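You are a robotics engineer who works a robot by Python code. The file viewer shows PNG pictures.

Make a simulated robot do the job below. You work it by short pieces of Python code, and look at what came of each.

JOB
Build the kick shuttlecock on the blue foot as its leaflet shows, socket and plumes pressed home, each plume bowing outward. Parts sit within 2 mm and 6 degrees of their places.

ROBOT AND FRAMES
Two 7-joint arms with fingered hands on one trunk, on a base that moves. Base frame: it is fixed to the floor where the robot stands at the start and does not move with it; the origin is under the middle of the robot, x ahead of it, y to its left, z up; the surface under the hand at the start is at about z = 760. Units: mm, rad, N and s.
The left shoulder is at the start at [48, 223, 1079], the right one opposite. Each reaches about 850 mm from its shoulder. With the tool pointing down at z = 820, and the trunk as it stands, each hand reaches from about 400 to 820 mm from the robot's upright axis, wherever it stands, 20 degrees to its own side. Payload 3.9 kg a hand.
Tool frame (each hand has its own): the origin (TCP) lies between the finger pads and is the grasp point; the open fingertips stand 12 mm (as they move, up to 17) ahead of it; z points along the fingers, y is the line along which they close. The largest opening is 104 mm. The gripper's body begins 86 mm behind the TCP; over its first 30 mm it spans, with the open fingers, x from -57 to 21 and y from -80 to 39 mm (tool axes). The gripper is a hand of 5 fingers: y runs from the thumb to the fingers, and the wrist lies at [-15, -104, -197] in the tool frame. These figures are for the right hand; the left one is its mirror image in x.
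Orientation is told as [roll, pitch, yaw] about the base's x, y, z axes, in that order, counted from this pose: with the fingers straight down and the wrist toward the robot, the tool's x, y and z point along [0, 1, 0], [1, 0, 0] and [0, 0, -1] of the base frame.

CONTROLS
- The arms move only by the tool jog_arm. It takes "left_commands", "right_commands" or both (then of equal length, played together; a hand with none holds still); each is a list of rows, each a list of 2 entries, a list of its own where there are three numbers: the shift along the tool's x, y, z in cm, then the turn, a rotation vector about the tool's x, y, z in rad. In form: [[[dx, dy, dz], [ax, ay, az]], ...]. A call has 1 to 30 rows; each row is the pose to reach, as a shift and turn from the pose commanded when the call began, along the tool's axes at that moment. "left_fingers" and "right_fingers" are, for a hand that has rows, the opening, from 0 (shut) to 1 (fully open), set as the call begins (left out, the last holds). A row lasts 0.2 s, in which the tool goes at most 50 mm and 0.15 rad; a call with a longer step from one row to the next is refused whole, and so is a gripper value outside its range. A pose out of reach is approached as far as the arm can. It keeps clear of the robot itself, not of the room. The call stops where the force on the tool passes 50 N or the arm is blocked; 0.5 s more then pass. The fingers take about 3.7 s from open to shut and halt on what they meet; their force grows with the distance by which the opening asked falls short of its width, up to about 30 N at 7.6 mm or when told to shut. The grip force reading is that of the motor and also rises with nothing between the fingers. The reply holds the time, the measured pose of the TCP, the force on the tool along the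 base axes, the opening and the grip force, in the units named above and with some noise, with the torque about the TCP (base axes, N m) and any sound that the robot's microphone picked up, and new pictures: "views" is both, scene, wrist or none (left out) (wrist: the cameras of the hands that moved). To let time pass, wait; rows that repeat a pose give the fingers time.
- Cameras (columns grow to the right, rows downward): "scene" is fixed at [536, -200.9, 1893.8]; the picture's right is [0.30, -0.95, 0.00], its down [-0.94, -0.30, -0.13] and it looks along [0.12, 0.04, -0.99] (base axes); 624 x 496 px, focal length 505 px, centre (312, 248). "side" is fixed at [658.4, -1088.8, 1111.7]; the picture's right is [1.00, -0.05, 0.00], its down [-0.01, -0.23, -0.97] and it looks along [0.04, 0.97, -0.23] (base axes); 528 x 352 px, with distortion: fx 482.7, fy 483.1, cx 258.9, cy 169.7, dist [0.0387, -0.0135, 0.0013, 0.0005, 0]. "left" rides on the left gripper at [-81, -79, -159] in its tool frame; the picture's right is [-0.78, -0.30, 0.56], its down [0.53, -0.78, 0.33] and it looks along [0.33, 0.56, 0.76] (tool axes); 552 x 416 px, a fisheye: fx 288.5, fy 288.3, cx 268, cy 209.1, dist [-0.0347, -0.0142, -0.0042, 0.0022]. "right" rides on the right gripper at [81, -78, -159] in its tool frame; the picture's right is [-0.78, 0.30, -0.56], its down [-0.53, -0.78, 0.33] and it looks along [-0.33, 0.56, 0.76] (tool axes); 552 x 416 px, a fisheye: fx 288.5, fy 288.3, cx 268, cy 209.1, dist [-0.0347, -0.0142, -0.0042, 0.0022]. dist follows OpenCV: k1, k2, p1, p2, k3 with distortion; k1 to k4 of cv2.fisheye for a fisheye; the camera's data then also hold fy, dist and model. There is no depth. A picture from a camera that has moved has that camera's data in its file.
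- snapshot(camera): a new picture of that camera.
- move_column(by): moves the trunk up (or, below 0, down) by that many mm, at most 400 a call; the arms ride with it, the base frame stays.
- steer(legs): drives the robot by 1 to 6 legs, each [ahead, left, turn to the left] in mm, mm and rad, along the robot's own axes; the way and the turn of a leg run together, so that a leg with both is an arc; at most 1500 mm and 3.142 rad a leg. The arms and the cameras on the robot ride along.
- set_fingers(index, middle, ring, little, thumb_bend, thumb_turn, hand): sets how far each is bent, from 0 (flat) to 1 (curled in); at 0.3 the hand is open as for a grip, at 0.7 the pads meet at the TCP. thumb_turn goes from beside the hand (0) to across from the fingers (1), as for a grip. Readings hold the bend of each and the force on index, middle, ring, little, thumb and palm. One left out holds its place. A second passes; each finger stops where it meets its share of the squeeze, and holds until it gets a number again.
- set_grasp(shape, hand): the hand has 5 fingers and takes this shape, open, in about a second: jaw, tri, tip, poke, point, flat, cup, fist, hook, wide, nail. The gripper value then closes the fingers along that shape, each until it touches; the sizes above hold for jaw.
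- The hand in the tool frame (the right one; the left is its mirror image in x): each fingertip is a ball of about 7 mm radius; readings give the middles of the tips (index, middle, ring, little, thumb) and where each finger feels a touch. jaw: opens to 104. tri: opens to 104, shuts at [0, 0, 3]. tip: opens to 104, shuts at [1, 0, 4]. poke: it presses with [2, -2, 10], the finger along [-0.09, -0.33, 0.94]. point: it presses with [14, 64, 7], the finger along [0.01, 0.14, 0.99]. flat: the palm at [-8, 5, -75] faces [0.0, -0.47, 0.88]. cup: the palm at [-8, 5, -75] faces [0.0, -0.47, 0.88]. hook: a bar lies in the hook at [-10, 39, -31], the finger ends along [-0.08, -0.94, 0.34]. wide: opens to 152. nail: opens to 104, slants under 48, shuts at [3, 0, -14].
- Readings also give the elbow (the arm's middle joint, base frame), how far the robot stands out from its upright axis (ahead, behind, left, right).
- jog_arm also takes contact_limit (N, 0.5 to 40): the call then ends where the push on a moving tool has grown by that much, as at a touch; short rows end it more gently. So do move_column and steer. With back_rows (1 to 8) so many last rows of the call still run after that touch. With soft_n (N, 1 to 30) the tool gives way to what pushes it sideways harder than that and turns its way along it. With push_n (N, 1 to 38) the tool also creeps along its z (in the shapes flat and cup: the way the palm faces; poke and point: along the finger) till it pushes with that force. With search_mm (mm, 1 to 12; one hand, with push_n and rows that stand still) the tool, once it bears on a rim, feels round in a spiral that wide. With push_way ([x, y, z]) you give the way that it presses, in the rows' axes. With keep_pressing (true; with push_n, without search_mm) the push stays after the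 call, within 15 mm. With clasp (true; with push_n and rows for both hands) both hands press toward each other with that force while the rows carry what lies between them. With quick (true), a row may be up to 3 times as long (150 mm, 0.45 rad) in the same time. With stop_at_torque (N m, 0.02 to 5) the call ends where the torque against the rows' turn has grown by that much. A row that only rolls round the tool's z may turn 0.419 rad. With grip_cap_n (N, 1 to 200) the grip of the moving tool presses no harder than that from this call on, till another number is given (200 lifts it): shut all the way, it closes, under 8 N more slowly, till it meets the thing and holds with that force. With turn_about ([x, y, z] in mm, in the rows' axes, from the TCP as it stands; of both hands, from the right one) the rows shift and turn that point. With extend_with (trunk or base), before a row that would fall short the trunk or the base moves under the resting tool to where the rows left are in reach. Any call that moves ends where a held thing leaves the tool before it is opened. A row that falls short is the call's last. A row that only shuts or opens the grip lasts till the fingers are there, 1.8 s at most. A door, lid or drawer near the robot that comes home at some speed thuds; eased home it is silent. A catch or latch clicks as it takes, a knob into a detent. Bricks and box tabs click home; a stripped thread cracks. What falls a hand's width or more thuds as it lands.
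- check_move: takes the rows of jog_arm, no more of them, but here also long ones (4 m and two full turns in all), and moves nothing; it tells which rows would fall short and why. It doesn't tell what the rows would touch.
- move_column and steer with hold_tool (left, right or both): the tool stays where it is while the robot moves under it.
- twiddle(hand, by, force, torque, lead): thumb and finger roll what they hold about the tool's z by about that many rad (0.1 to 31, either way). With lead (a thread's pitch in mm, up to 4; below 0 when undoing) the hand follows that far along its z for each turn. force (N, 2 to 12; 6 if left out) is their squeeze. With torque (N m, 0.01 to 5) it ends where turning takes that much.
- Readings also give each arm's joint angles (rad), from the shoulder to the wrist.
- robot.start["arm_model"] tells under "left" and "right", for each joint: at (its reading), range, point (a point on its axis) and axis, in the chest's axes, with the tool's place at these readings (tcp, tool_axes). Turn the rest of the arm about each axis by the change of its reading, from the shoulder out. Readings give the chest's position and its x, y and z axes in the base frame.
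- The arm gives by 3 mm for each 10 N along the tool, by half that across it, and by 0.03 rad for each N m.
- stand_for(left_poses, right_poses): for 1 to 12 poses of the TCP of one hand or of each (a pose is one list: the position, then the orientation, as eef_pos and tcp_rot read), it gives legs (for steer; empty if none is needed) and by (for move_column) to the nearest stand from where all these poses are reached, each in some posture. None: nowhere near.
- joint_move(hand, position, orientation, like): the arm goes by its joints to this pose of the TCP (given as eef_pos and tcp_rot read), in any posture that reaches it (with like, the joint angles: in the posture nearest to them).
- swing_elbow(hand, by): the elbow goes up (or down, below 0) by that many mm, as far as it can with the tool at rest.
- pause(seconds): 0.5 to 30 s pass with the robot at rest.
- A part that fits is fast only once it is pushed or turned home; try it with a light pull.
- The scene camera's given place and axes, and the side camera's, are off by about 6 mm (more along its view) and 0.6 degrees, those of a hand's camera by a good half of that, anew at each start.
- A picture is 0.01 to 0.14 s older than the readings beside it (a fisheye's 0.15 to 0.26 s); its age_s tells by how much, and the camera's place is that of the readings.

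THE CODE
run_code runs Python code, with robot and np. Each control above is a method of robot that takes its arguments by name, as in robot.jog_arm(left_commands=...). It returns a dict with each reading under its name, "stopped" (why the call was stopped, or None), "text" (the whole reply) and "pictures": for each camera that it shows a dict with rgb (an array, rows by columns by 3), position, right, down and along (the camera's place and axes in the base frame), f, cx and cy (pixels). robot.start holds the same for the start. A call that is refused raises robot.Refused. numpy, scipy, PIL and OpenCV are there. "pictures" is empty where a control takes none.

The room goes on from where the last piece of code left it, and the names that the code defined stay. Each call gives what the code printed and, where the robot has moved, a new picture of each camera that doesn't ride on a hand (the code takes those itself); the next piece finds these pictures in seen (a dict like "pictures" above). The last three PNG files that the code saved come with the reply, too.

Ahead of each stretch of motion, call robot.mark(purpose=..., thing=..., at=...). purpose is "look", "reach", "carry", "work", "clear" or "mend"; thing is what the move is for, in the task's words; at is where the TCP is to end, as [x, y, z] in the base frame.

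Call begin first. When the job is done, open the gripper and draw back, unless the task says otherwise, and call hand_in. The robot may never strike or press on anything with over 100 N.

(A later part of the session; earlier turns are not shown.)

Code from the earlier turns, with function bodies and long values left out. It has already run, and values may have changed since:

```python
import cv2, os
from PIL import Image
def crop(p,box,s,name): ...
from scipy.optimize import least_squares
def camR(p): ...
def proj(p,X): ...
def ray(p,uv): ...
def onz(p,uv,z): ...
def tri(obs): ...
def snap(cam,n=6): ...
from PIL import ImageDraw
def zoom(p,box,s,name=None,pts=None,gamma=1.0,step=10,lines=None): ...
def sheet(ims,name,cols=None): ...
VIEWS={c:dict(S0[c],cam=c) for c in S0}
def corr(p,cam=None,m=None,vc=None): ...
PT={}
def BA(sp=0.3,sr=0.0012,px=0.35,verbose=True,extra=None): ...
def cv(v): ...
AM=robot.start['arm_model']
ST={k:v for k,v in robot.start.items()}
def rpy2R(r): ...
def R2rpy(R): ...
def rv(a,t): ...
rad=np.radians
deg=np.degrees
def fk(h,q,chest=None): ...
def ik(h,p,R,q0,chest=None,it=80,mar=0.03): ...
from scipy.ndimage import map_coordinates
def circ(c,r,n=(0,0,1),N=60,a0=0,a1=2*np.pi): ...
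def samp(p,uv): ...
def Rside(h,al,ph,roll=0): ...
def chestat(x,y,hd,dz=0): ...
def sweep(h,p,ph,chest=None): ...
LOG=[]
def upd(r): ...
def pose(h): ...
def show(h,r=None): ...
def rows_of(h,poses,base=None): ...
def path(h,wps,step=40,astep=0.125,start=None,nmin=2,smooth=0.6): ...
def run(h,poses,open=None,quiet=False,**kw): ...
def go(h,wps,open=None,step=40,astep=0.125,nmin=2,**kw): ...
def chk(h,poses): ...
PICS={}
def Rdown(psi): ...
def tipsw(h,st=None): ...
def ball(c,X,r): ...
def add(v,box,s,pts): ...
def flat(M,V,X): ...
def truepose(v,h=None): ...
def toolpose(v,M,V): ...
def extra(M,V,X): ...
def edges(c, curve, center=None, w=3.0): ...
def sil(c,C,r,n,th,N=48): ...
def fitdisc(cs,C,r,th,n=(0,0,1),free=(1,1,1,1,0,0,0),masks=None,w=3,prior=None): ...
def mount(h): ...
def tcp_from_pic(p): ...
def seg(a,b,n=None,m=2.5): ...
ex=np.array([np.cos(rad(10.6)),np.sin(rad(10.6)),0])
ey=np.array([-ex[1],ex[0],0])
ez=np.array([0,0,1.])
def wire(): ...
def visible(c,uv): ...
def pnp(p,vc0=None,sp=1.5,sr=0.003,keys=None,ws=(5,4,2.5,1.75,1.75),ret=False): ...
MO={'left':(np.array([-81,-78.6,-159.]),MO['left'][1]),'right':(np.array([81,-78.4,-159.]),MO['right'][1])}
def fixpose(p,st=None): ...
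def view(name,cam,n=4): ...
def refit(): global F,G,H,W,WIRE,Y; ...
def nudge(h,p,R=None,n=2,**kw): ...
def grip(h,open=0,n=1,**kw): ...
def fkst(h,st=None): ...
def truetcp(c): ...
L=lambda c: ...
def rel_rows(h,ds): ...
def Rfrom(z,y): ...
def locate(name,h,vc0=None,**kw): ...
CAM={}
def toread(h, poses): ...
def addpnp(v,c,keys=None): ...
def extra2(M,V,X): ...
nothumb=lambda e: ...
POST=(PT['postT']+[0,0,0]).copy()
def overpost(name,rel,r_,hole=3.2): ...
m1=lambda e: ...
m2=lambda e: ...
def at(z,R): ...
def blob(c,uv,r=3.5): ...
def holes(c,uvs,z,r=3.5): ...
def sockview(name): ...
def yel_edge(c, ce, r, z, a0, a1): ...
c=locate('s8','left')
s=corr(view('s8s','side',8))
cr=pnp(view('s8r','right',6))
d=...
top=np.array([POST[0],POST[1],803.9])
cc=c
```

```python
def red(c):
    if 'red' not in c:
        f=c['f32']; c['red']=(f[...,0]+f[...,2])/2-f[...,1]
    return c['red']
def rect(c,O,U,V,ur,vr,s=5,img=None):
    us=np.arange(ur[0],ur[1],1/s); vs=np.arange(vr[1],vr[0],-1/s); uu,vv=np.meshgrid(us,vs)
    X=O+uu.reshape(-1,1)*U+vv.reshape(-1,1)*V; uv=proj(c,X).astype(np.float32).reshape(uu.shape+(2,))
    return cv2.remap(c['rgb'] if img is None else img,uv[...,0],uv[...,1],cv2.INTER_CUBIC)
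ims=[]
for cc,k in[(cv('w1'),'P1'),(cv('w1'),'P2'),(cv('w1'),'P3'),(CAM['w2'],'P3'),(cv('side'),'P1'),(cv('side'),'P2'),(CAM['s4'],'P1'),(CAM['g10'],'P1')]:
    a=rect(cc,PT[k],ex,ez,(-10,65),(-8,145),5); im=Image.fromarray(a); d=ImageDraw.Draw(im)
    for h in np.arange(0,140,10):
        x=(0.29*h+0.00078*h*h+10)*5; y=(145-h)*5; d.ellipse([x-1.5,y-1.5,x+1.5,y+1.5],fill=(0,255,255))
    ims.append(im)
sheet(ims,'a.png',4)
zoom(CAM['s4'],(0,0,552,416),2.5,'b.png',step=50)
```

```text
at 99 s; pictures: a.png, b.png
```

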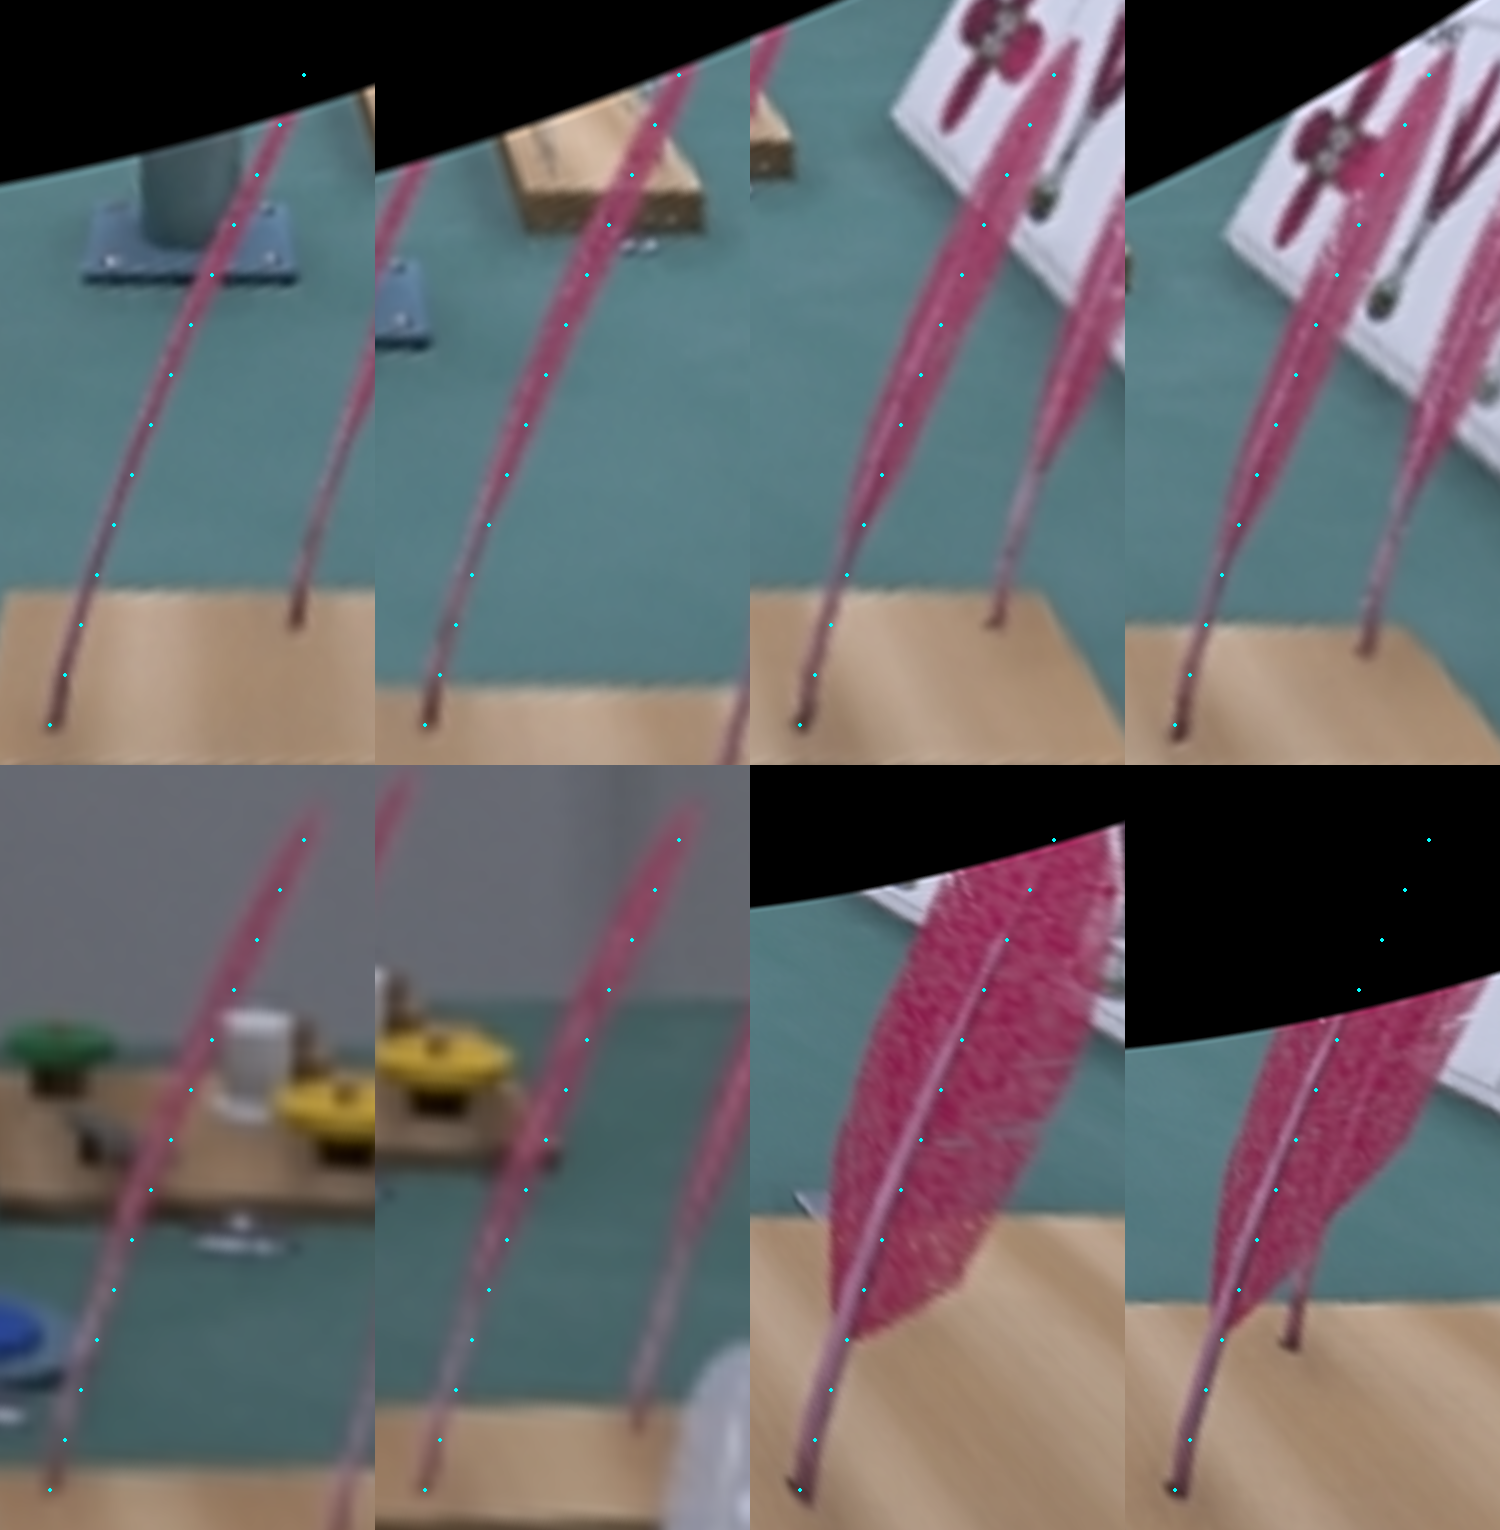

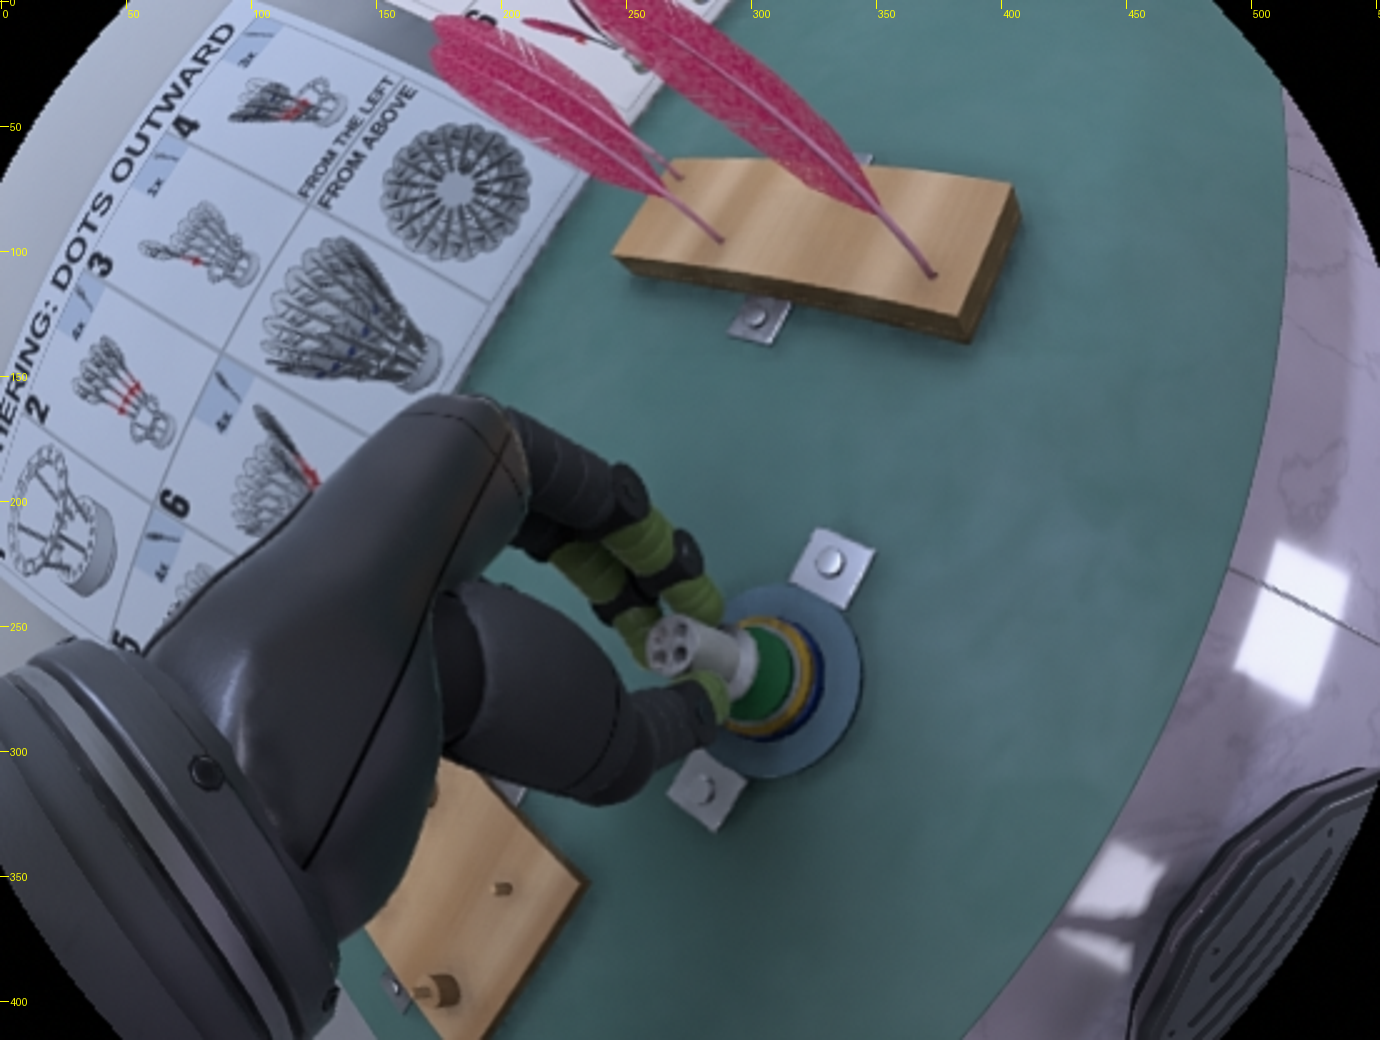

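```python
from scipy.interpolate import PchipInterpolator
KN=np.array([0,0.06,0.14,0.28,0.45,0.62,0.78,0.9,0.97,1.0])
SH=dict(a=np.array([0.22,0.16,-0.025]),h0=30.,h1=138.,wl=np.array([1.5,6,11,14,14.5,14,11.5,8,4,0.5]),wr=np.array([1.5,6,11,14,14.5,14,11.5,8,4,0.5]),cam=0.08,stub=12.,ss=0.06)
def cl(h,S=None):
    S=S or SH; h=np.atleast_1d(np.array(h,float)); t=np.maximum(h,0)/100
    x=100*(S['a'][0]*t+S['a'][1]*t**2+S['a'][2]*t**3)+np.minimum(h,0)*S['ss']
    return np.c_[x,0*h,h]
def vedge(t,side,S=None):
    S=S or SH; h=S['h0']+(S['h1']-S['h0'])*t; w=PchipInterpolator(KN,S['wl'] if side>0 else S['wr'])(t)
    tg=cl(h+.5,S)-cl(h-.5,S); tg/=np.linalg.norm(tg,axis=1)[:,None]; n=np.c_[tg[:,2],0*h,-tg[:,0]]
    return cl(h,S)+np.outer(w*side,[0,1,0])+n*(S['cam']*w)[:,None]
def s1(img,uv): return map_coordinates(img,[uv[...,1],uv[...,0]],order=1,mode='nearest')
def inimg(c,uv):
    ok=(uv[:,0]>5)&(uv[:,0]<c['rgb'].shape[1]-6)&(uv[:,1]>5)&(uv[:,1]<c['rgb'].shape[0]-6)
    if c['cam'] in MO: ok&=np.hypot(uv[:,0]-268,uv[:,1]-209)<290
    return ok
TV=np.r_[np.linspace(0.03,0.9,30),np.linspace(0.92,0.99,6)]
def pmeas(c,O,R,S=None,w=3,hq=None):
    # measurements: (kind, param, image point, normal)
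    S=S or SH; out=[]; img=red(c); s=np.arange(-w-2,w+2.01,.125)
    El,Er=[proj(c,vedge(TV,sd,S)@R.T+O) for sd in(1,-1)]; hs=S['h0']+(S['h1']-S['h0'])*TV; Cc=proj(c,cl(hs,S)@R.T+O)
    tc=np.gradient(Cc,axis=0); nc=np.c_[tc[:,1],-tc[:,0]]; nc/=np.linalg.norm(nc,axis=1)[:,None]; wid=((El-Er)*nc).sum(1)
    for sd,E in((1,El),(-1,Er)):
        t=np.gradient(E,axis=0); n=np.c_[t[:,1],-t[:,0]]; n/=np.linalg.norm(n,axis=1)[:,None]; n*=(np.sign(wid)*sd)[:,None]
        pr=s1(img,E[:,None]+s[None,:,None]*n[:,None]); ok=inimg(c,E)&(np.abs(wid)>5)
        for i in np.where(ok)[0]:
            g=pr[i,:-32]-pr[i,32:]; k=g.argmax(); hi,lo=pr[i,k],pr[i,k+32]
            if hi>25 and lo<14 and 0<k<len(g)-1:
                fr=np.clip((pr[i,k:k+33]-lo)/(hi-lo),0,1).mean(); out.append((sd,TV[i],E[i]+(s[k]+4*fr)*n[i],n[i]))
    def ridge(kind,par,U,n,hw):
        ss=np.arange(-w-hw-2,w+hw+2.01,.125); pr=s1(img,U+ss[:,None]*n); k=np.where(np.abs(ss)<=w,pr,-99).argmax(); m=int((hw+2)*8)
        a,b=max(k-m,0),min(k+m,len(ss)-1); l,r_=pr[a:k+1].min(),pr[k:b+1].min()
        if pr[k]>10 and pr[k]-max(l,r_)>9 and max(l,r_)<14:
            fl=np.clip(((pr[a:k+1]-l)/(pr[k]-l)-.25)*2,0,1).sum()/8; fr=np.clip(((pr[k:b+1]-r_)/(pr[k]-r_)-.25)*2,0,1).sum()/8
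            out.append((kind,par,U+(ss[k]+(fr-fl)/2)*n,n))
    for i in np.where(inimg(c,Cc)&(np.abs(wid)<=5))[0]: ridge(2,TV[i],(El[i]+Er[i])/2,nc[i],abs(wid[i])/2+1)
    hq=np.arange(4,S['h0']-3,2.) if hq is None else hq; X=cl(hq,S)@R.T+O; Q=proj(c,X); t=proj(c,cl(hq+.5,S)@R.T+O)-Q; n=np.c_[t[:,1],-t[:,0]]; n/=np.linalg.norm(n,axis=1)[:,None]
    for i in np.where(inimg(c,Q))[0]: ridge(0,hq[i],Q[i],n[i],1.5*c['f']/np.linalg.norm(X[i]-c['position'])+.5)
    return out
def pres(c,M,O,R,S=None):
    if not M: return np.zeros(0)
    k=np.array([m[0] for m in M]); t=np.array([m[1] for m in M]); X=np.zeros((len(M),3))
    for sd in(1,-1):
        if (k==sd).any(): X[k==sd]=vedge(t[k==sd],sd,S)
    if (k==2).any(): X[k==2]=(vedge(t[k==2],1,S)+vedge(t[k==2],-1,S))/2
    if (k==0).any(): X[k==0]=cl(t[k==0],S)
    return ((proj(c,X@R.T+O)-np.array([m[2] for m in M]))*np.array([m[3] for m in M])).sum(1)
def plines(c,O,R,S=None):
    S=S or SH; t=np.r_[np.linspace(0,.9,25),np.linspace(.91,1,10)]
    return [proj(c,vedge(t,1,S)@R.T+O),proj(c,vedge(t,-1,S)@R.T+O),proj(c,cl(np.linspace(-S['stub'],S['h1'],76),S)@R.T+O)]
RP0=rv(ez,rad(10.6)); PL={k:(np.array([PT[k][0],PT[k][1],780.1]),RP0) for k in('P1','P2','P3','P4')}
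cs=[cv(v) for v in('w1','w2','y1','y6','scene','left','right','side')]+[CAM[k] for k in('w9','w13','w14','s4','s8','g9','s1','s8r')]
def unpack(x):
    S=dict(SH); S['a']=x[:3]; S['h0'],S['h1'],S['cam']=x[3:6]; S['wl']=np.r_[1.5,x[6:14],.5]; S['wr']=np.r_[1.5,x[14:22],.5]
    P_={k:(PL0[k]+[x[22+3*i],x[23+3*i],0],rv(ez,rad(10.6)+x[24+3*i])) for i,k in enumerate(PL)}; return S,P_
PL0={k:v[0] for k,v in PL.items()}; x=np.r_[SH['a'],SH['h0'],SH['h1'],SH['cam'],SH['wl'][1:-1],SH['wr'][1:-1],np.zeros(12)]; x00=x.copy()
for it in range(4):
    S,P_=unpack(x); MM=[(c,k,pmeas(c,*P_[k],S,w=3.5 if it<2 else 2)) for c in cs for k in P_]
    def f(x):
        S,P_=unpack(x); return np.concatenate([pres(c,M,*P_[k],S) for c,k,M in MM]+[(x-x00)[3:22]*.1])
    sol=least_squares(f,x,loss='cauchy',f_scale=.5); x=sol.x; print(len(sol.fun),np.median(np.abs(sol.fun)))
SH,PL=unpack(x); print(SH); print(x[22:].reshape(4,3))
ims=[]
for c,box,s_ in[(CAM['s4'],(165,0,400,125),3.2),(cv('right'),(100,60,230,230),3.5),(cv('w1'),(130,0,330,100),3.7),(cv('scene'),(265,160,335,290),4.6)]:
    ims.append(zoom(c,box,s_,step=50,lines=sum([plines(c,*PL[k]) for k in PL],[])))
sheet(ims,'a.png',2)
```

```text
Traceback (most recent call last):
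  File "code66", line 53, in <module>
    cs=[cv(v) for v in('w1','w2','y1','y6','scene','left','right','side')]+[CAM[k] for k in('w9','w13','w14','s4','s8','g9','s1','s8r')]
                                                                            ~~~^^^
KeyError: 's8r'
at 99 s; pictures: none, as the robot has not moved
```

```python
CAM['s8r']=cr
cs=[cv(v) for v in('w1','w2','y1','y6','scene','left','right','side')]+[CAM[k] for k in('w9','w13','w14','s4','s8','g9','s1','s8r')]
def unpack(x):
    S=dict(SH); S['a']=x[:3]; S['h0'],S['h1'],S['cam']=x[3:6]; S['wl']=np.r_[1.5,x[6:14],.5]; S['wr']=np.r_[1.5,x[14:22],.5]
    P_={k:(PL0[k]+[x[22+3*i],x[23+3*i],0],rv(ez,rad(10.6)+x[24+3*i])) for i,k in enumerate(PL)}; return S,P_
PL0={k:v[0] for k,v in PL.items()}; x=np.r_[SH['a'],SH['h0'],SH['h1'],SH['cam'],SH['wl'][1:-1],SH['wr'][1:-1],np.zeros(12)]; x00=x.copy()
for it in range(4):
    S,P_=unpack(x); MM=[(c,k,pmeas(c,*P_[k],S,w=3.5 if it<2 else 2)) for c in cs for k in P_]
    def f(x):
        S,P_=unpack(x); return np.concatenate([pres(c,M,*P_[k],S) for c,k,M in MM]+[(x-x00)[3:22]*.1])
    sol=least_squares(f,x,loss='cauchy',f_scale=.5,max_nfev=12); x=sol.x; print(len(sol.fun),np.median(np.abs(sol.fun)))
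SH,PL=unpack(x); print(SH); print(x[22:].reshape(4,3))
ims=[]
for c,box,s_ in[(CAM['s4'],(165,0,400,125),3.2),(cv('right'),(100,60,230,230),3.5),(cv('w1'),(130,0,330,100),3.7),(cv('scene'),(265,160,335,290),4.6)]:
    ims.append(zoom(c,box,s_,step=50,lines=sum([plines(c,*PL[k]) for k in PL],[])))
sheet(ims,'a.png',2)
```

```text
2619 0.17901110303479595
2616 0.1508628577767528
2514 0.14419712759179576
2528 0.1456017026549455
{'a': array([ 0.183,  0.196, -0.031]), 'h0': np.float64(30.226892884866018), 'h1': np.float64(138.0640850588984), 'wl': array([ 1.5  ,  4.529,  8.136, 12.903, 14.374, 14.978, 13.208, 10.17 ,  5.456,  0.5  ]), 'wr': array([ 1.5  ,  3.603,  6.742, 10.38 , 11.647, 12.197, 10.651,  8.002,  4.076,  0.5  ]), 'cam': np.float64(0.046735920894963444), 'stub': 12.0, 'ss': 0.06}
[[ 0.28  -0.148  0.002]
 [ 0.176 -0.03   0.001]
 [ 0.034 -0.13   0.006]
 [-0.268  0.144  0.01 ]]
at 99 s; pictures: a.png
```

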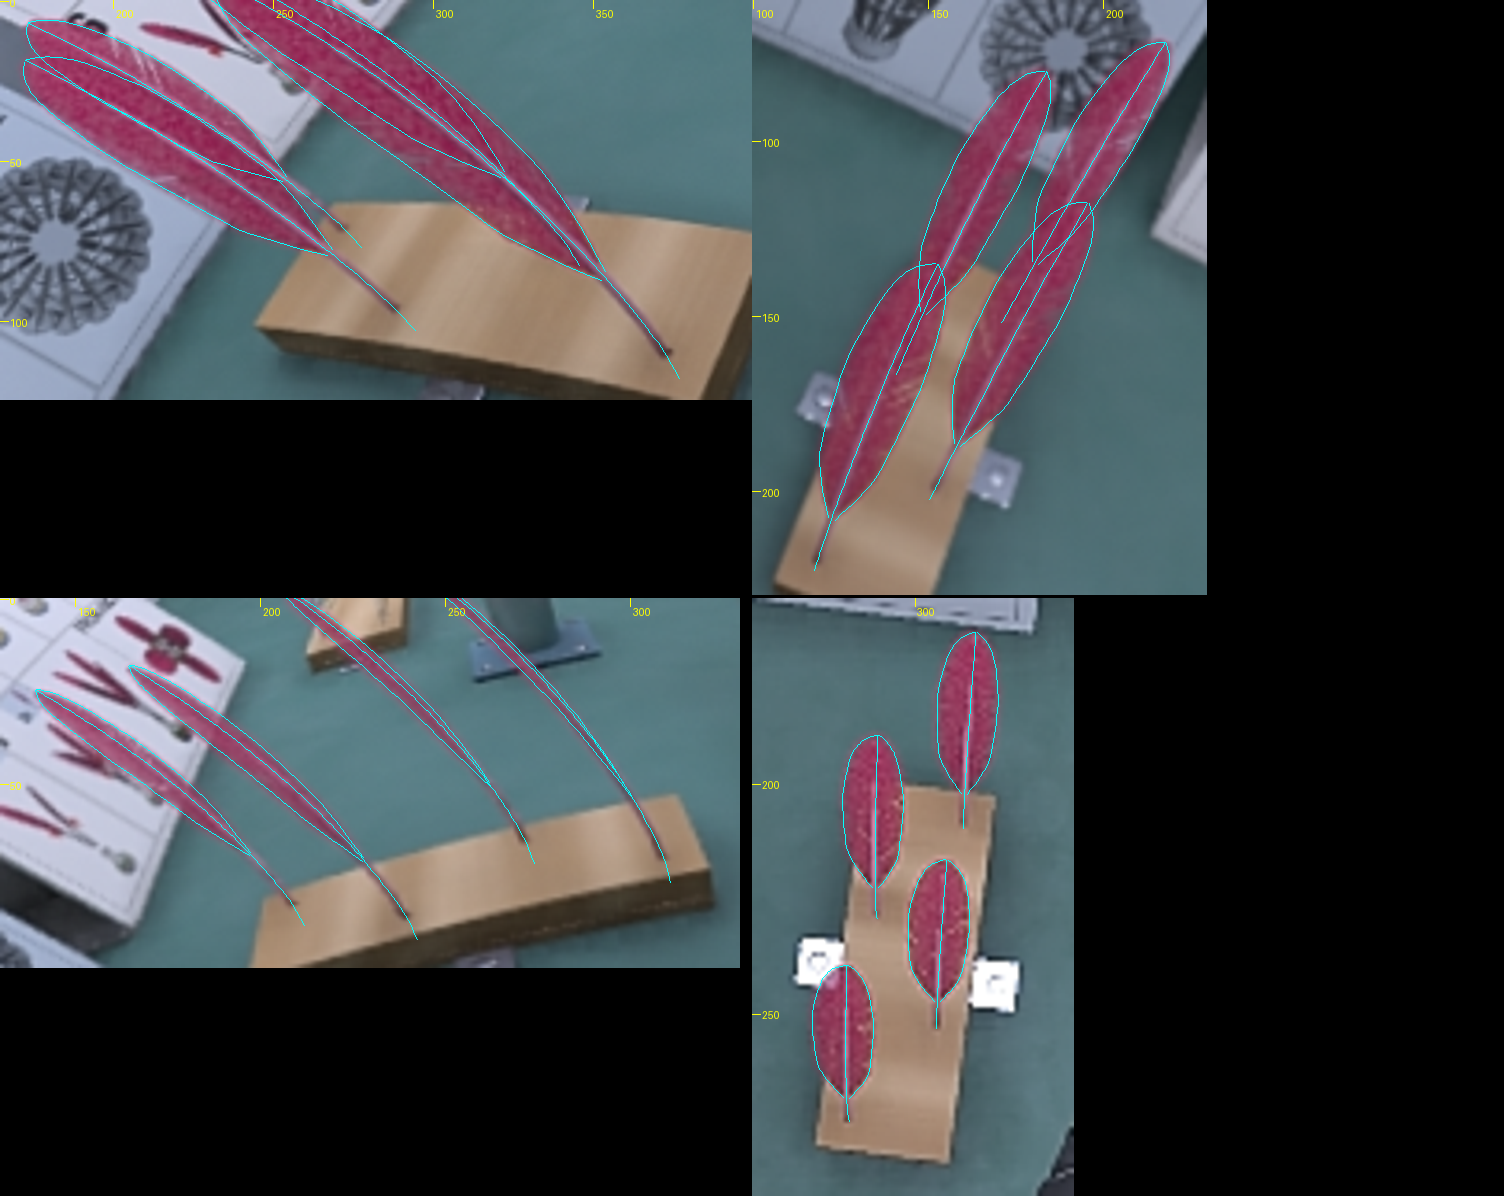

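```python
HP=88.
def grasp_in_plume(h=HP,zt=3.0):
    c0=cl(h)[0]; tg=(cl(h+.5)-cl(h-.5))[0]; tg/=np.linalg.norm(tg); n=np.array([tg[2],0,-tg[0]]); R=Rfrom(-tg,n); return c0+zt*tg,R
gp,gR=grasp_in_plume(); print(gp,gR)
SOCK=np.array([561.8,29.0,803.9]); YAW=10.6
def pick_pose(k,up=0): O,R=PL[k]; return O+R@gp+[0,0,up],R@gR
def place_pose(b,up=0):
    R=rv(ez,rad(b))@rv([0,1,0],rad(-5)); O=SOCK+rv(ez,rad(b))@[4.5,0,0]; return O+R@gp+[0,0,up],R@gR
def simpath(h,poses,q,ch):
    Q=[];E=[]
    for p,R in poses: q,e=ik(h,p,R,q,ch,it=25); Q.append(q); E.append(e)
    return np.array(Q),max(E)
def carry_poses(k,rot,n=24):
    p0,R0_=pick_pose(k,45); p1,R1=place_pose(YAW+rot,20)
    return [(p0+(p1-p0)*t,rv(ez,rad(rot*t))@RP0@rv([0,1,0],rad(-5*t))@gR) for t in np.linspace(0,1,n)]
for st in[(170,0,0,120),(170,0,0,180),(200,0,0,120),(200,0,0,180)]:
    ch=chestat(*st); print(st)
    for k,rot in[('P2',0),('P4',-180),('P1',-90),('P3',-270)]:
        q=np.array(AM['right']['at']); s0=fk('right',q,ch)[:2]
        ps=path('right',[pick_pose(k,90),pick_pose(k)],start=s0); Q,e=simpath('right',ps,q,ch); Q2,e2=simpath('right',carry_poses(k,rot),Q[-1],ch)
        print(' ',k,rot,round(e,3),round(e2,3),Q[-1].round(2),Q2[-1].round(2),'j6max',np.abs(np.r_[Q,Q2][:,5]).max().round(2),'elbow',fk('right',Q2[-1],ch)[2][3].round())
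```

```text
[30.432  0.    90.729] [[-0.     0.91  -0.415]
 [ 1.     0.    -0.   ]
 [ 0.    -0.415 -0.91 ]]
(170, 0, 0, 120)
  P2 0 0.001 0.0 [ 1.18  0.55 -1.14  1.6  -2.16  1.54 -2.42] [ 1.22  0.21 -1.24  1.82 -2.29  1.77 -1.94] j6max 1.77 elbow [ 508. -274. 1055.]
  P4 -180 0.001 0.001 [ 1.31  0.3  -1.14  1.04 -2.14  1.43 -2.69] [ 1.25  0.12 -1.27  1.72 -1.68  1.92  1.38] j6max 1.98 elbow [ 516. -245. 1063.]
  P1 -90 0.001 0.001 [ 1.13  0.58 -1.17  1.81 -2.19  1.6  -2.24] [ 1.42  0.2  -1.47  1.81 -1.89  1.98 -0.19] j6max 1.98 elbow [ 530. -270. 1111.]
  P3 -270 0.001 0.0 [ 1.25  0.37 -1.17  1.35 -2.17  1.51 -2.47] [ 1.08  0.1  -1.05  1.72 -2.06  1.74  2.74] j6max 1.98 elbow [ 490. -237. 1017.]
(170, 0, 0, 180)
  P2 0 0.001 0.0 [ 1.09  0.53 -1.18  1.51 -2.23  1.42 -2.44] [ 1.11  0.22 -1.29  1.76 -2.41  1.67 -1.98] j6max 1.73 elbow [ 490. -277. 1083.]
  P4 -180 0.001 0.001 [ 1.24  0.26 -1.17  0.93 -2.18  1.31 -2.72] [ 1.05  0.1  -1.21  1.66 -1.92  1.96  1.26] j6max 1.98 elbow [ 483. -238. 1066.]
  P1 -90 0.001 0.001 [ 1.04  0.56 -1.22  1.73 -2.28  1.48 -2.27] [ 1.23  0.2  -1.44  1.76 -2.11  1.98 -0.27] j6max 1.98 elbow [ 508. -268. 1113.]
  P3 -270 0.001 0.0 [ 1.17  0.35 -1.2   1.26 -2.23  1.39 -2.5 ] [ 0.8  -0.   -0.88  1.66 -2.36  1.82  2.51] j6max 1.98 elbow [ 432. -208. 1011.]
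(200, 0, 0, 120)
  P2 0 0.001 0.0 [ 1.14  0.61 -1.14  1.73 -2.16  1.56 -2.35] [ 1.2   0.22 -1.26  1.92 -2.3   1.82 -1.87] j6max 1.82 elbow [ 534. -275. 1048.]
  P4 -180 0.001 0.001 [ 1.27  0.38 -1.15  1.23 -2.15  1.47 -2.59] [ 1.24  0.13 -1.3   1.82 -1.67  1.91  1.47] j6max 1.98 elbow [ 543. -247. 1058.]
  P1 -90 0.001 0.001 [ 1.1   0.61 -1.18  1.93 -2.2   1.63 -2.17] [ 1.43  0.2  -1.5   1.91 -1.85  1.98 -0.08] j6max 1.98 elbow [ 561. -270. 1112.]
  P3 -270 0.001 0.001 [ 1.21  0.43 -1.17  1.5  -2.18  1.54 -2.39] [ 1.07  0.12 -1.09  1.82 -2.05  1.74  2.83] j6max 1.98 elbow [ 517. -243. 1013.]
(200, 0, 0, 180)
  P2 0 0.001 0.0 [ 1.06  0.59 -1.19  1.65 -2.25  1.44 -2.37] [ 1.08  0.23 -1.31  1.86 -2.43  1.72 -1.91] j6max 1.73 elbow [ 514. -280. 1075.]
  P4 -180 0.001 0.001 [ 1.19  0.35 -1.18  1.14 -2.2   1.35 -2.62] [ 1.03  0.12 -1.24  1.76 -1.9   1.95  1.35] j6max 1.98 elbow [ 508. -242. 1060.]
  P1 -90 0.001 0.001 [ 1.01  0.6  -1.23  1.85 -2.3   1.5  -2.2 ] [ 1.24  0.21 -1.49  1.85 -2.06  1.98 -0.16] j6max 1.98 elbow [ 539. -270. 1115.]
  P3 -270 0.001 0.001 [ 1.13  0.41 -1.21  1.41 -2.24  1.42 -2.42] [ 0.78  0.03 -0.94  1.77 -2.36  1.82  2.6 ] j6max 1.98 elbow [ 455. -217. 1005.]
at 99 s; pictures: none, as the robot has not moved
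```

```python
SPH=np.array([(0,15,3,12),(0,-15,3,12),(0,22,-12,12),(0,38,-35,15),(5,25,-75,17),(-20,30,-45,15),(-42,25,-55,15),(-25,0,-55,15),(-45,15,-85,15),(0,-25,-15,12),(3,-38,-50,15),(0,-30,-80,23),(-15,-10,-100,37),(-15,-45,-128,37),(-15,-71,-153,42),(-15,-104,-197,62),(88,-88,-172,25),(45,-85,-168,14)],float)
def spheres(h,p,R):
    X=SPH[:,:3]*([1,1,1] if h=='right' else [-1,1,1]); return X@R.T+p,SPH[:,3]
env=[]
for up in(0,20,45):
    X,r_=spheres('right',*place_pose(YAW,up)); env+=list(np.c_[np.hypot(*(X-SOCK)[:,:2].T),X[:,2],r_])
X=cl(np.arange(0,139,15)); env+=list(np.c_[X[:,0]+4.5,X[:,2]+804,np.full(len(X),4)])+[[0,770,32]]; env=np.array(env)
ch=chestat(180,0,0,150)
def campose(h,p,R):
    c=dict(VIEWS[h]); c['position']=p+R@MO[h][0]; c['right'],c['down'],c['along']=(R@MO[h][1]).T; return corr(c)
def evalL(p,R):
    X,r_=spheres('left',p,R); rr=np.hypot(*(X-SOCK)[:,:2].T)
    clr=(np.hypot(rr[:,None]-env[:,0],X[:,2,None]-env[:,1])-r_[:,None]-env[:,2]).min()
    ontray=(np.abs((X-[610,200,0])@ex)<75)&(np.abs((X-[610,200,0])@ey)<75); zc=(X[:,2]-r_-np.where(ontray,790,762)).min()
    c=campose('left',p,R); pts=np.array([SOCK+[0,0,-40],SOCK,SOCK+[0,0,70]]+[SOCK+[28*np.cos(a),28*np.sin(a),70] for a in(0,1.57,3.14,4.71)])
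    vis=visible(c,proj(c,pts)).all(); d=c['position']-SOCK
    return clr,zc,vis,np.linalg.norm(d),deg(np.arcsin(d[2]/np.linalg.norm(d))),deg(np.arctan2(d[1],d[0]))%360
rng=np.random.default_rng(0); best=[]
for i in range(30000):
    rp=[rng.uniform(-70,30),rng.uniform(-70,0),rng.uniform(-100,20)]; R=rpy2R(rad(rp))
    az,el,ds=rad(rng.uniform(125,160)),rad(rng.uniform(22,42)),rng.uniform(130,220)
    p=SOCK+ds*np.array([np.cos(el)*np.cos(az),np.cos(el)*np.sin(az),np.sin(el)])-R@MO['left'][0]
    if p[2]<790: continue
    e=evalL(p,R)
    if e[0]>35 and e[1]>15 and e[2]: best.append((e[3]+e[4],p,rp,e))
best.sort(key=lambda b:b[0]); print(len(best))
for b in best[:14]:
    q,er=ik('left',b[1],rpy2R(rad(b[2])),ST['left_joint angles'],ch); print(b[1].round(),np.round(b[2]),np.round(b[3]),q.round(2),round(er,3),fk('left',q,ch)[2][[3,5]].round().tolist())
```

```text
246
[647. 149. 837.] [-18. -57.   4.] [ 35.  21.   1. 143.  27. 143.] [-0.03  0.53 -0.62  1.77 -1.81 -0.58  2.34] 0.0 [[198.0, 377.0, 941.0], [431.0, 207.0, 850.0]]
[677. 132. 842.] [ -2. -57. -24.] [ 35.  27.   1. 148.  25. 125.] [-0.06  0.18 -0.11  1.69 -0.98  0.36  1.16] 0.0 [[187.0, 280.0, 909.0], [485.0, 245.0, 862.0]]
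[628. 174. 837.] [  1. -52.  -2.] [ 37.  21.   1. 145.  29. 148.] [ 0.15  0.73 -0.98  1.91 -1.32 -0.99  1.87] 0.0 [[244.0, 428.0, 974.0], [408.0, 193.0, 876.0]]
[600. 182. 845.] [ -6. -58.  13.] [ 39.  29.   1. 150.  26. 158.] [ 0.16  0.69 -1.11  1.89 -1.43 -1.29  1.96] 0.0 [[244.0, 418.0, 966.0], [377.0, 167.0, 860.0]]
[619. 156. 834.] [-18. -58.   9.] [ 35.  18.   1. 155.  23. 151.] [-0.02  0.6  -0.78  1.8  -1.71 -0.83  2.26] 0.0 [[201.0, 398.0, 953.0], [399.0, 196.0, 844.0]]
[635. 166. 835.] [ -8. -54.  -1.] [ 42.  19.   1. 154.  26. 143.] [-0.    0.64 -0.72  1.84 -1.58 -0.69  2.12] 0.001 [[206.0, 408.0, 959.0], [418.0, 214.0, 862.0]]
[604. 165. 863.] [-24. -64.  19.] [ 36.  23.   1. 166.  25. 155.] [ 0.01  0.64 -0.89  1.84 -1.73 -1.05  2.27] 0.0 [[207.0, 407.0, 959.0], [382.0, 186.0, 847.0]]
[667. 133. 851.] [-25. -57.  -4.] [ 41.  35.   1. 162.  30. 128.] [-0.1   0.14 -0.07  1.71 -0.9   0.38  1.26] 0.0 [[174.0, 267.0, 909.0], [472.0, 243.0, 859.0]]
[641. 132. 836.] [-38. -50.  17.] [ 36.  23.   1. 160.  33. 142.] [-0.21 -0.19  0.12  1.77 -1.2   0.42  1.46] 0.0 [[139.0, 164.0, 919.0], [431.0, 206.0, 851.0]]
[630. 184. 831.] [ -6. -52.  -5.] [ 59.  15.   1. 171.  24. 137.] [-0.05  0.68 -0.65  1.87 -1.53 -0.6   2.09] 0.0 [[197.0, 421.0, 969.0], [417.0, 237.0, 870.0]]
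[622. 178. 842.] [  3. -49.  -8.] [ 41.  26.   1. 167.  29. 144.] [ 0.1   0.79 -0.91  1.97 -1.26 -0.86  1.82] 0.0 [[234.0, 444.0, 987.0], [407.0, 214.0, 892.0]]
[647. 127. 831.] [-37. -49.   8.] [ 41.  18.   1. 167.  31. 134.] [-0.16  0.09 -0.06  1.73 -0.98  0.32  1.44] 0.0 [[154.0, 252.0, 911.0], [450.0, 230.0, 851.0]]
[627. 178. 851.] [-16. -57.   7.] [ 53.  35.   1. 171.  27. 141.] [-0.06  0.65 -0.67  1.87 -1.67 -0.72  2.25] 0.0 [[192.0, 411.0, 963.0], [408.0, 222.0, 864.0]]
[636. 148. 835.] [-32. -53.   9.] [ 48.  19.   1. 172.  27. 138.] [-0.21 -0.11  0.13  1.77 -1.17  0.48  1.41] 0.0 [[137.0, 188.0, 916.0], [429.0, 232.0, 849.0]]
at 99 s; pictures: none, as the robot has not moved
```

```python
robot.mark(purpose='clear',thing='socket',at=[562,34,980])
r=grip('left',32)
r=run('left',rel_rows('left',[[0,0,z] for z in(4,11,20,28,33,35,35)]),quiet=True)
c=locate('s9','left'); cr=pnp(view('s9r','right')); CAM['s9r']=cr
r=upd(robot.move_column(by=150)); show('left',r); show('right'); print(ST['chest position'],ST['chest axes'],ST['robot x, y, heading'])
u,v=proj(c,SOCK)[0]; print(u,v)
hl=lambda S,y:np.array([S+rv(ez,rad(y+90*i))@[4.5,0,0] for i in range(4)])
ce,yawS=holes(c,proj(c,hl(SOCK,10.6)),803.9)
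sheet([zoom(c,(u-30,v-40,u+65,v+50),8,pts=proj(c,hl(ce,yawS)),lines=[proj(c,circ([ce[0],ce[1],771.5],19)),proj(c,circ(ce-[0,0,25.1],12))],gamma=.8),zoom(view('s','side',8),(180,180,215,213),18,gamma=.7)],'a.png')
```

```text
stopped: None | t 100.4 {'left_mean force': [0.11, -0.09, 0.75], 'right_mean force': [0.01, -0.03, -0.23], "left joints allow a turn about the tool's z of": [2.094, -2.443]}
left pos [560.7, 30.2, 795.1] rot [  0.1  -0.1 -23.2] F [-0.5, -0.3, 0.0] T [-0.01, -0.02, -0.02] w 32.5 gf 0.0 ff [0.1, 0.0, 0.1, 0.0, 0.1, 0.0]
  idx [-9.0, 23.6, 3.8] thumb [0.3, -23.8, 2.8] q [1.131, 0.401, -1.063, 1.679, 0.663, -1.332, 0.653] elbow [310.2, 333.2, 921.4]
pnp [-0.811  0.047 -1.58 ] [ 0.024 -0.092 -0.032] n 278 inl 0.89 med 0.13
s9 read [562.5, 32.2, 829.7] fk [559.3  32.1 831.6] true [561.97  32.25 828.3 ]
pnp [ 0.277 -0.426 -0.359] [-0.122  0.045 -0.048] n 277 inl 0.84 med 0.13
stopped: None | t 104.3 {}
left pos [562.2, 30.7, 978.7] rot [  0.1  -0.3 -23.1] F [0.0, 0.3, 0.1] T [0.01, 0.04, 0.02] w 32.5 gf 0.0 ff [0.0, 0.0, 0.1, 0.0, 0.1, 0.1]
  idx [-9.0, 23.6, 3.8] thumb [0.3, -23.8, 2.8] q [0.946, 0.253, -0.808, 1.543, 0.581, -1.428, 0.426] elbow [280.6, 292.0, 1059.6]
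right pos [547.6, -230.1, 1162.5] rot [ 0.3 -0.1  0. ] F [0.5, 0.0, 0.7] T [-0.02, -0.03, -0.01] w 103.7 gf 0.1 ff [0.1, 0.1, 0.1, 0.0, 0.1, 0.0]
  idx [5.9, 58.1, 3.1] thumb [0.6, -59.5, 2.2] q [1.536, 0.805, -1.11, 1.698, -2.033, 1.557, -2.354] elbow [250.6, -446.3, 1233.4]
[-24.7, -0.4, 1234.5] [[1.0, 0.0, -0.0094], [0.0, 1.0, 0.001], [0.0094, -0.001, 1.0]] [-1.3, -2.0, 0.003]
293.4336484341543 266.2692031182122
centre [561.008  27.999 803.9  ] r [4.567 4.77  4.566 4.649] ang [   1.485   95.614 -176.987  -84.308] yaw 3.95
at 104 s; pictures: scene, side, a.png
```

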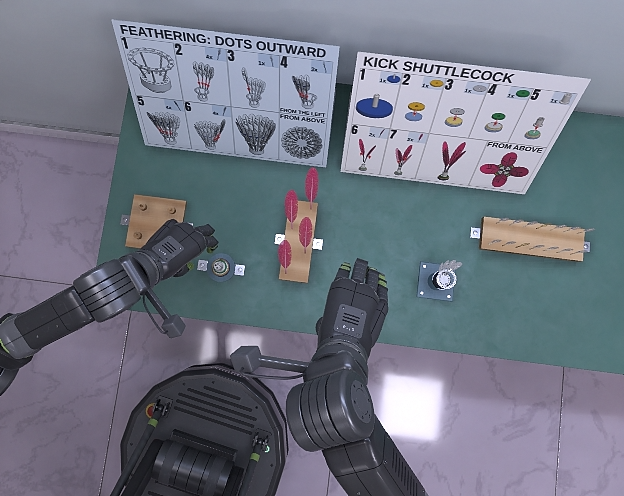

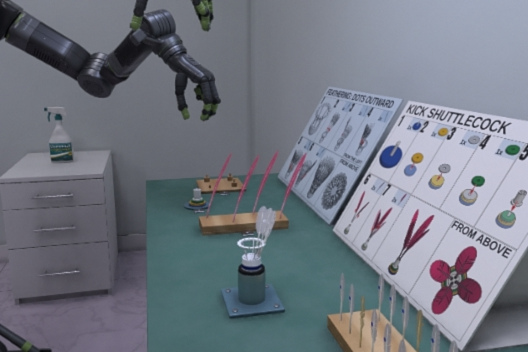

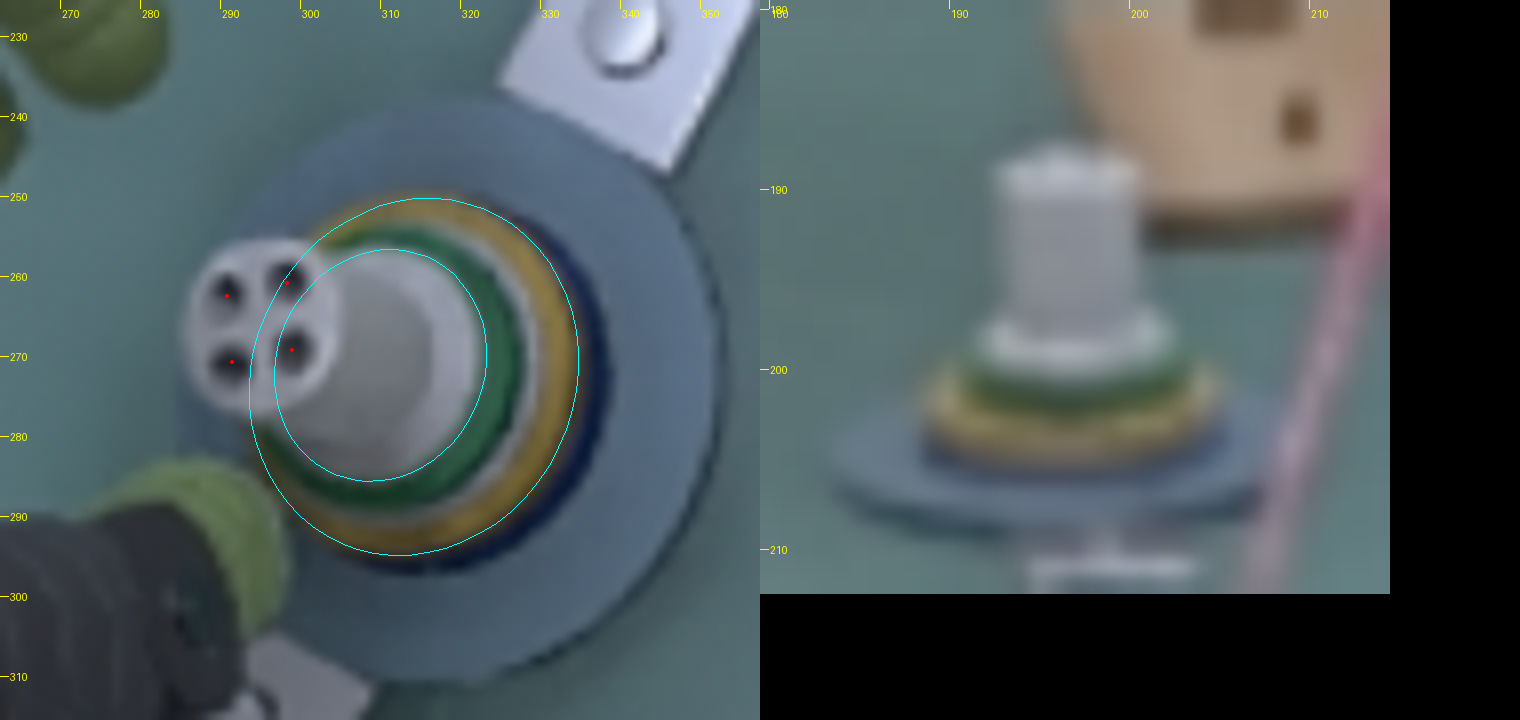

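```python
c=cv('left'); c2=locate('c1','left')
for uv in[(408,315),(402,310),(404,319)]: print(onz(c,uv,0))
def basering(x,y,z,r=285): return circ([x,y,z],r,N=90)
L_=lambda c:[proj(c,basering(0,0,150)),proj(c,basering(215,-30,0))]
def clipl(c,X):
    d=X-c['position']; ok=d@c['along']>0.4*np.linalg.norm(d,axis=1); return proj(c,X[ok])
sheet([zoom(cc,(300,170,552,416),3.2,step=50,gamma=.7,pts=np.r_[clipl(cc,basering(0,0,150)),clipl(cc,basering(215,-30,0))]) for cc in(c,c2)],'a.png')
sc=corr(view('sc','scene')); zoom(sc,(0,200,460,496),3,'b.png',step=50,pts=np.r_[clipl(sc,basering(0,0,150)),clipl(sc,basering(215,-30,150))])
```

```text
pnp [-0.825  0.957 -0.876] [ 0.025 -0.135 -0.013] n 358 inl 0.92 med 0.14
c1 read [562.2, 30.7, 978.7] fk [561.   31.5 979.3] true [561.76  31.7  978.09]
[422.96  249.048   0.   ]
[454.272 262.86    0.   ]
[416.189 270.497   0.   ]
at 104 s; pictures: a.png, b.png
```

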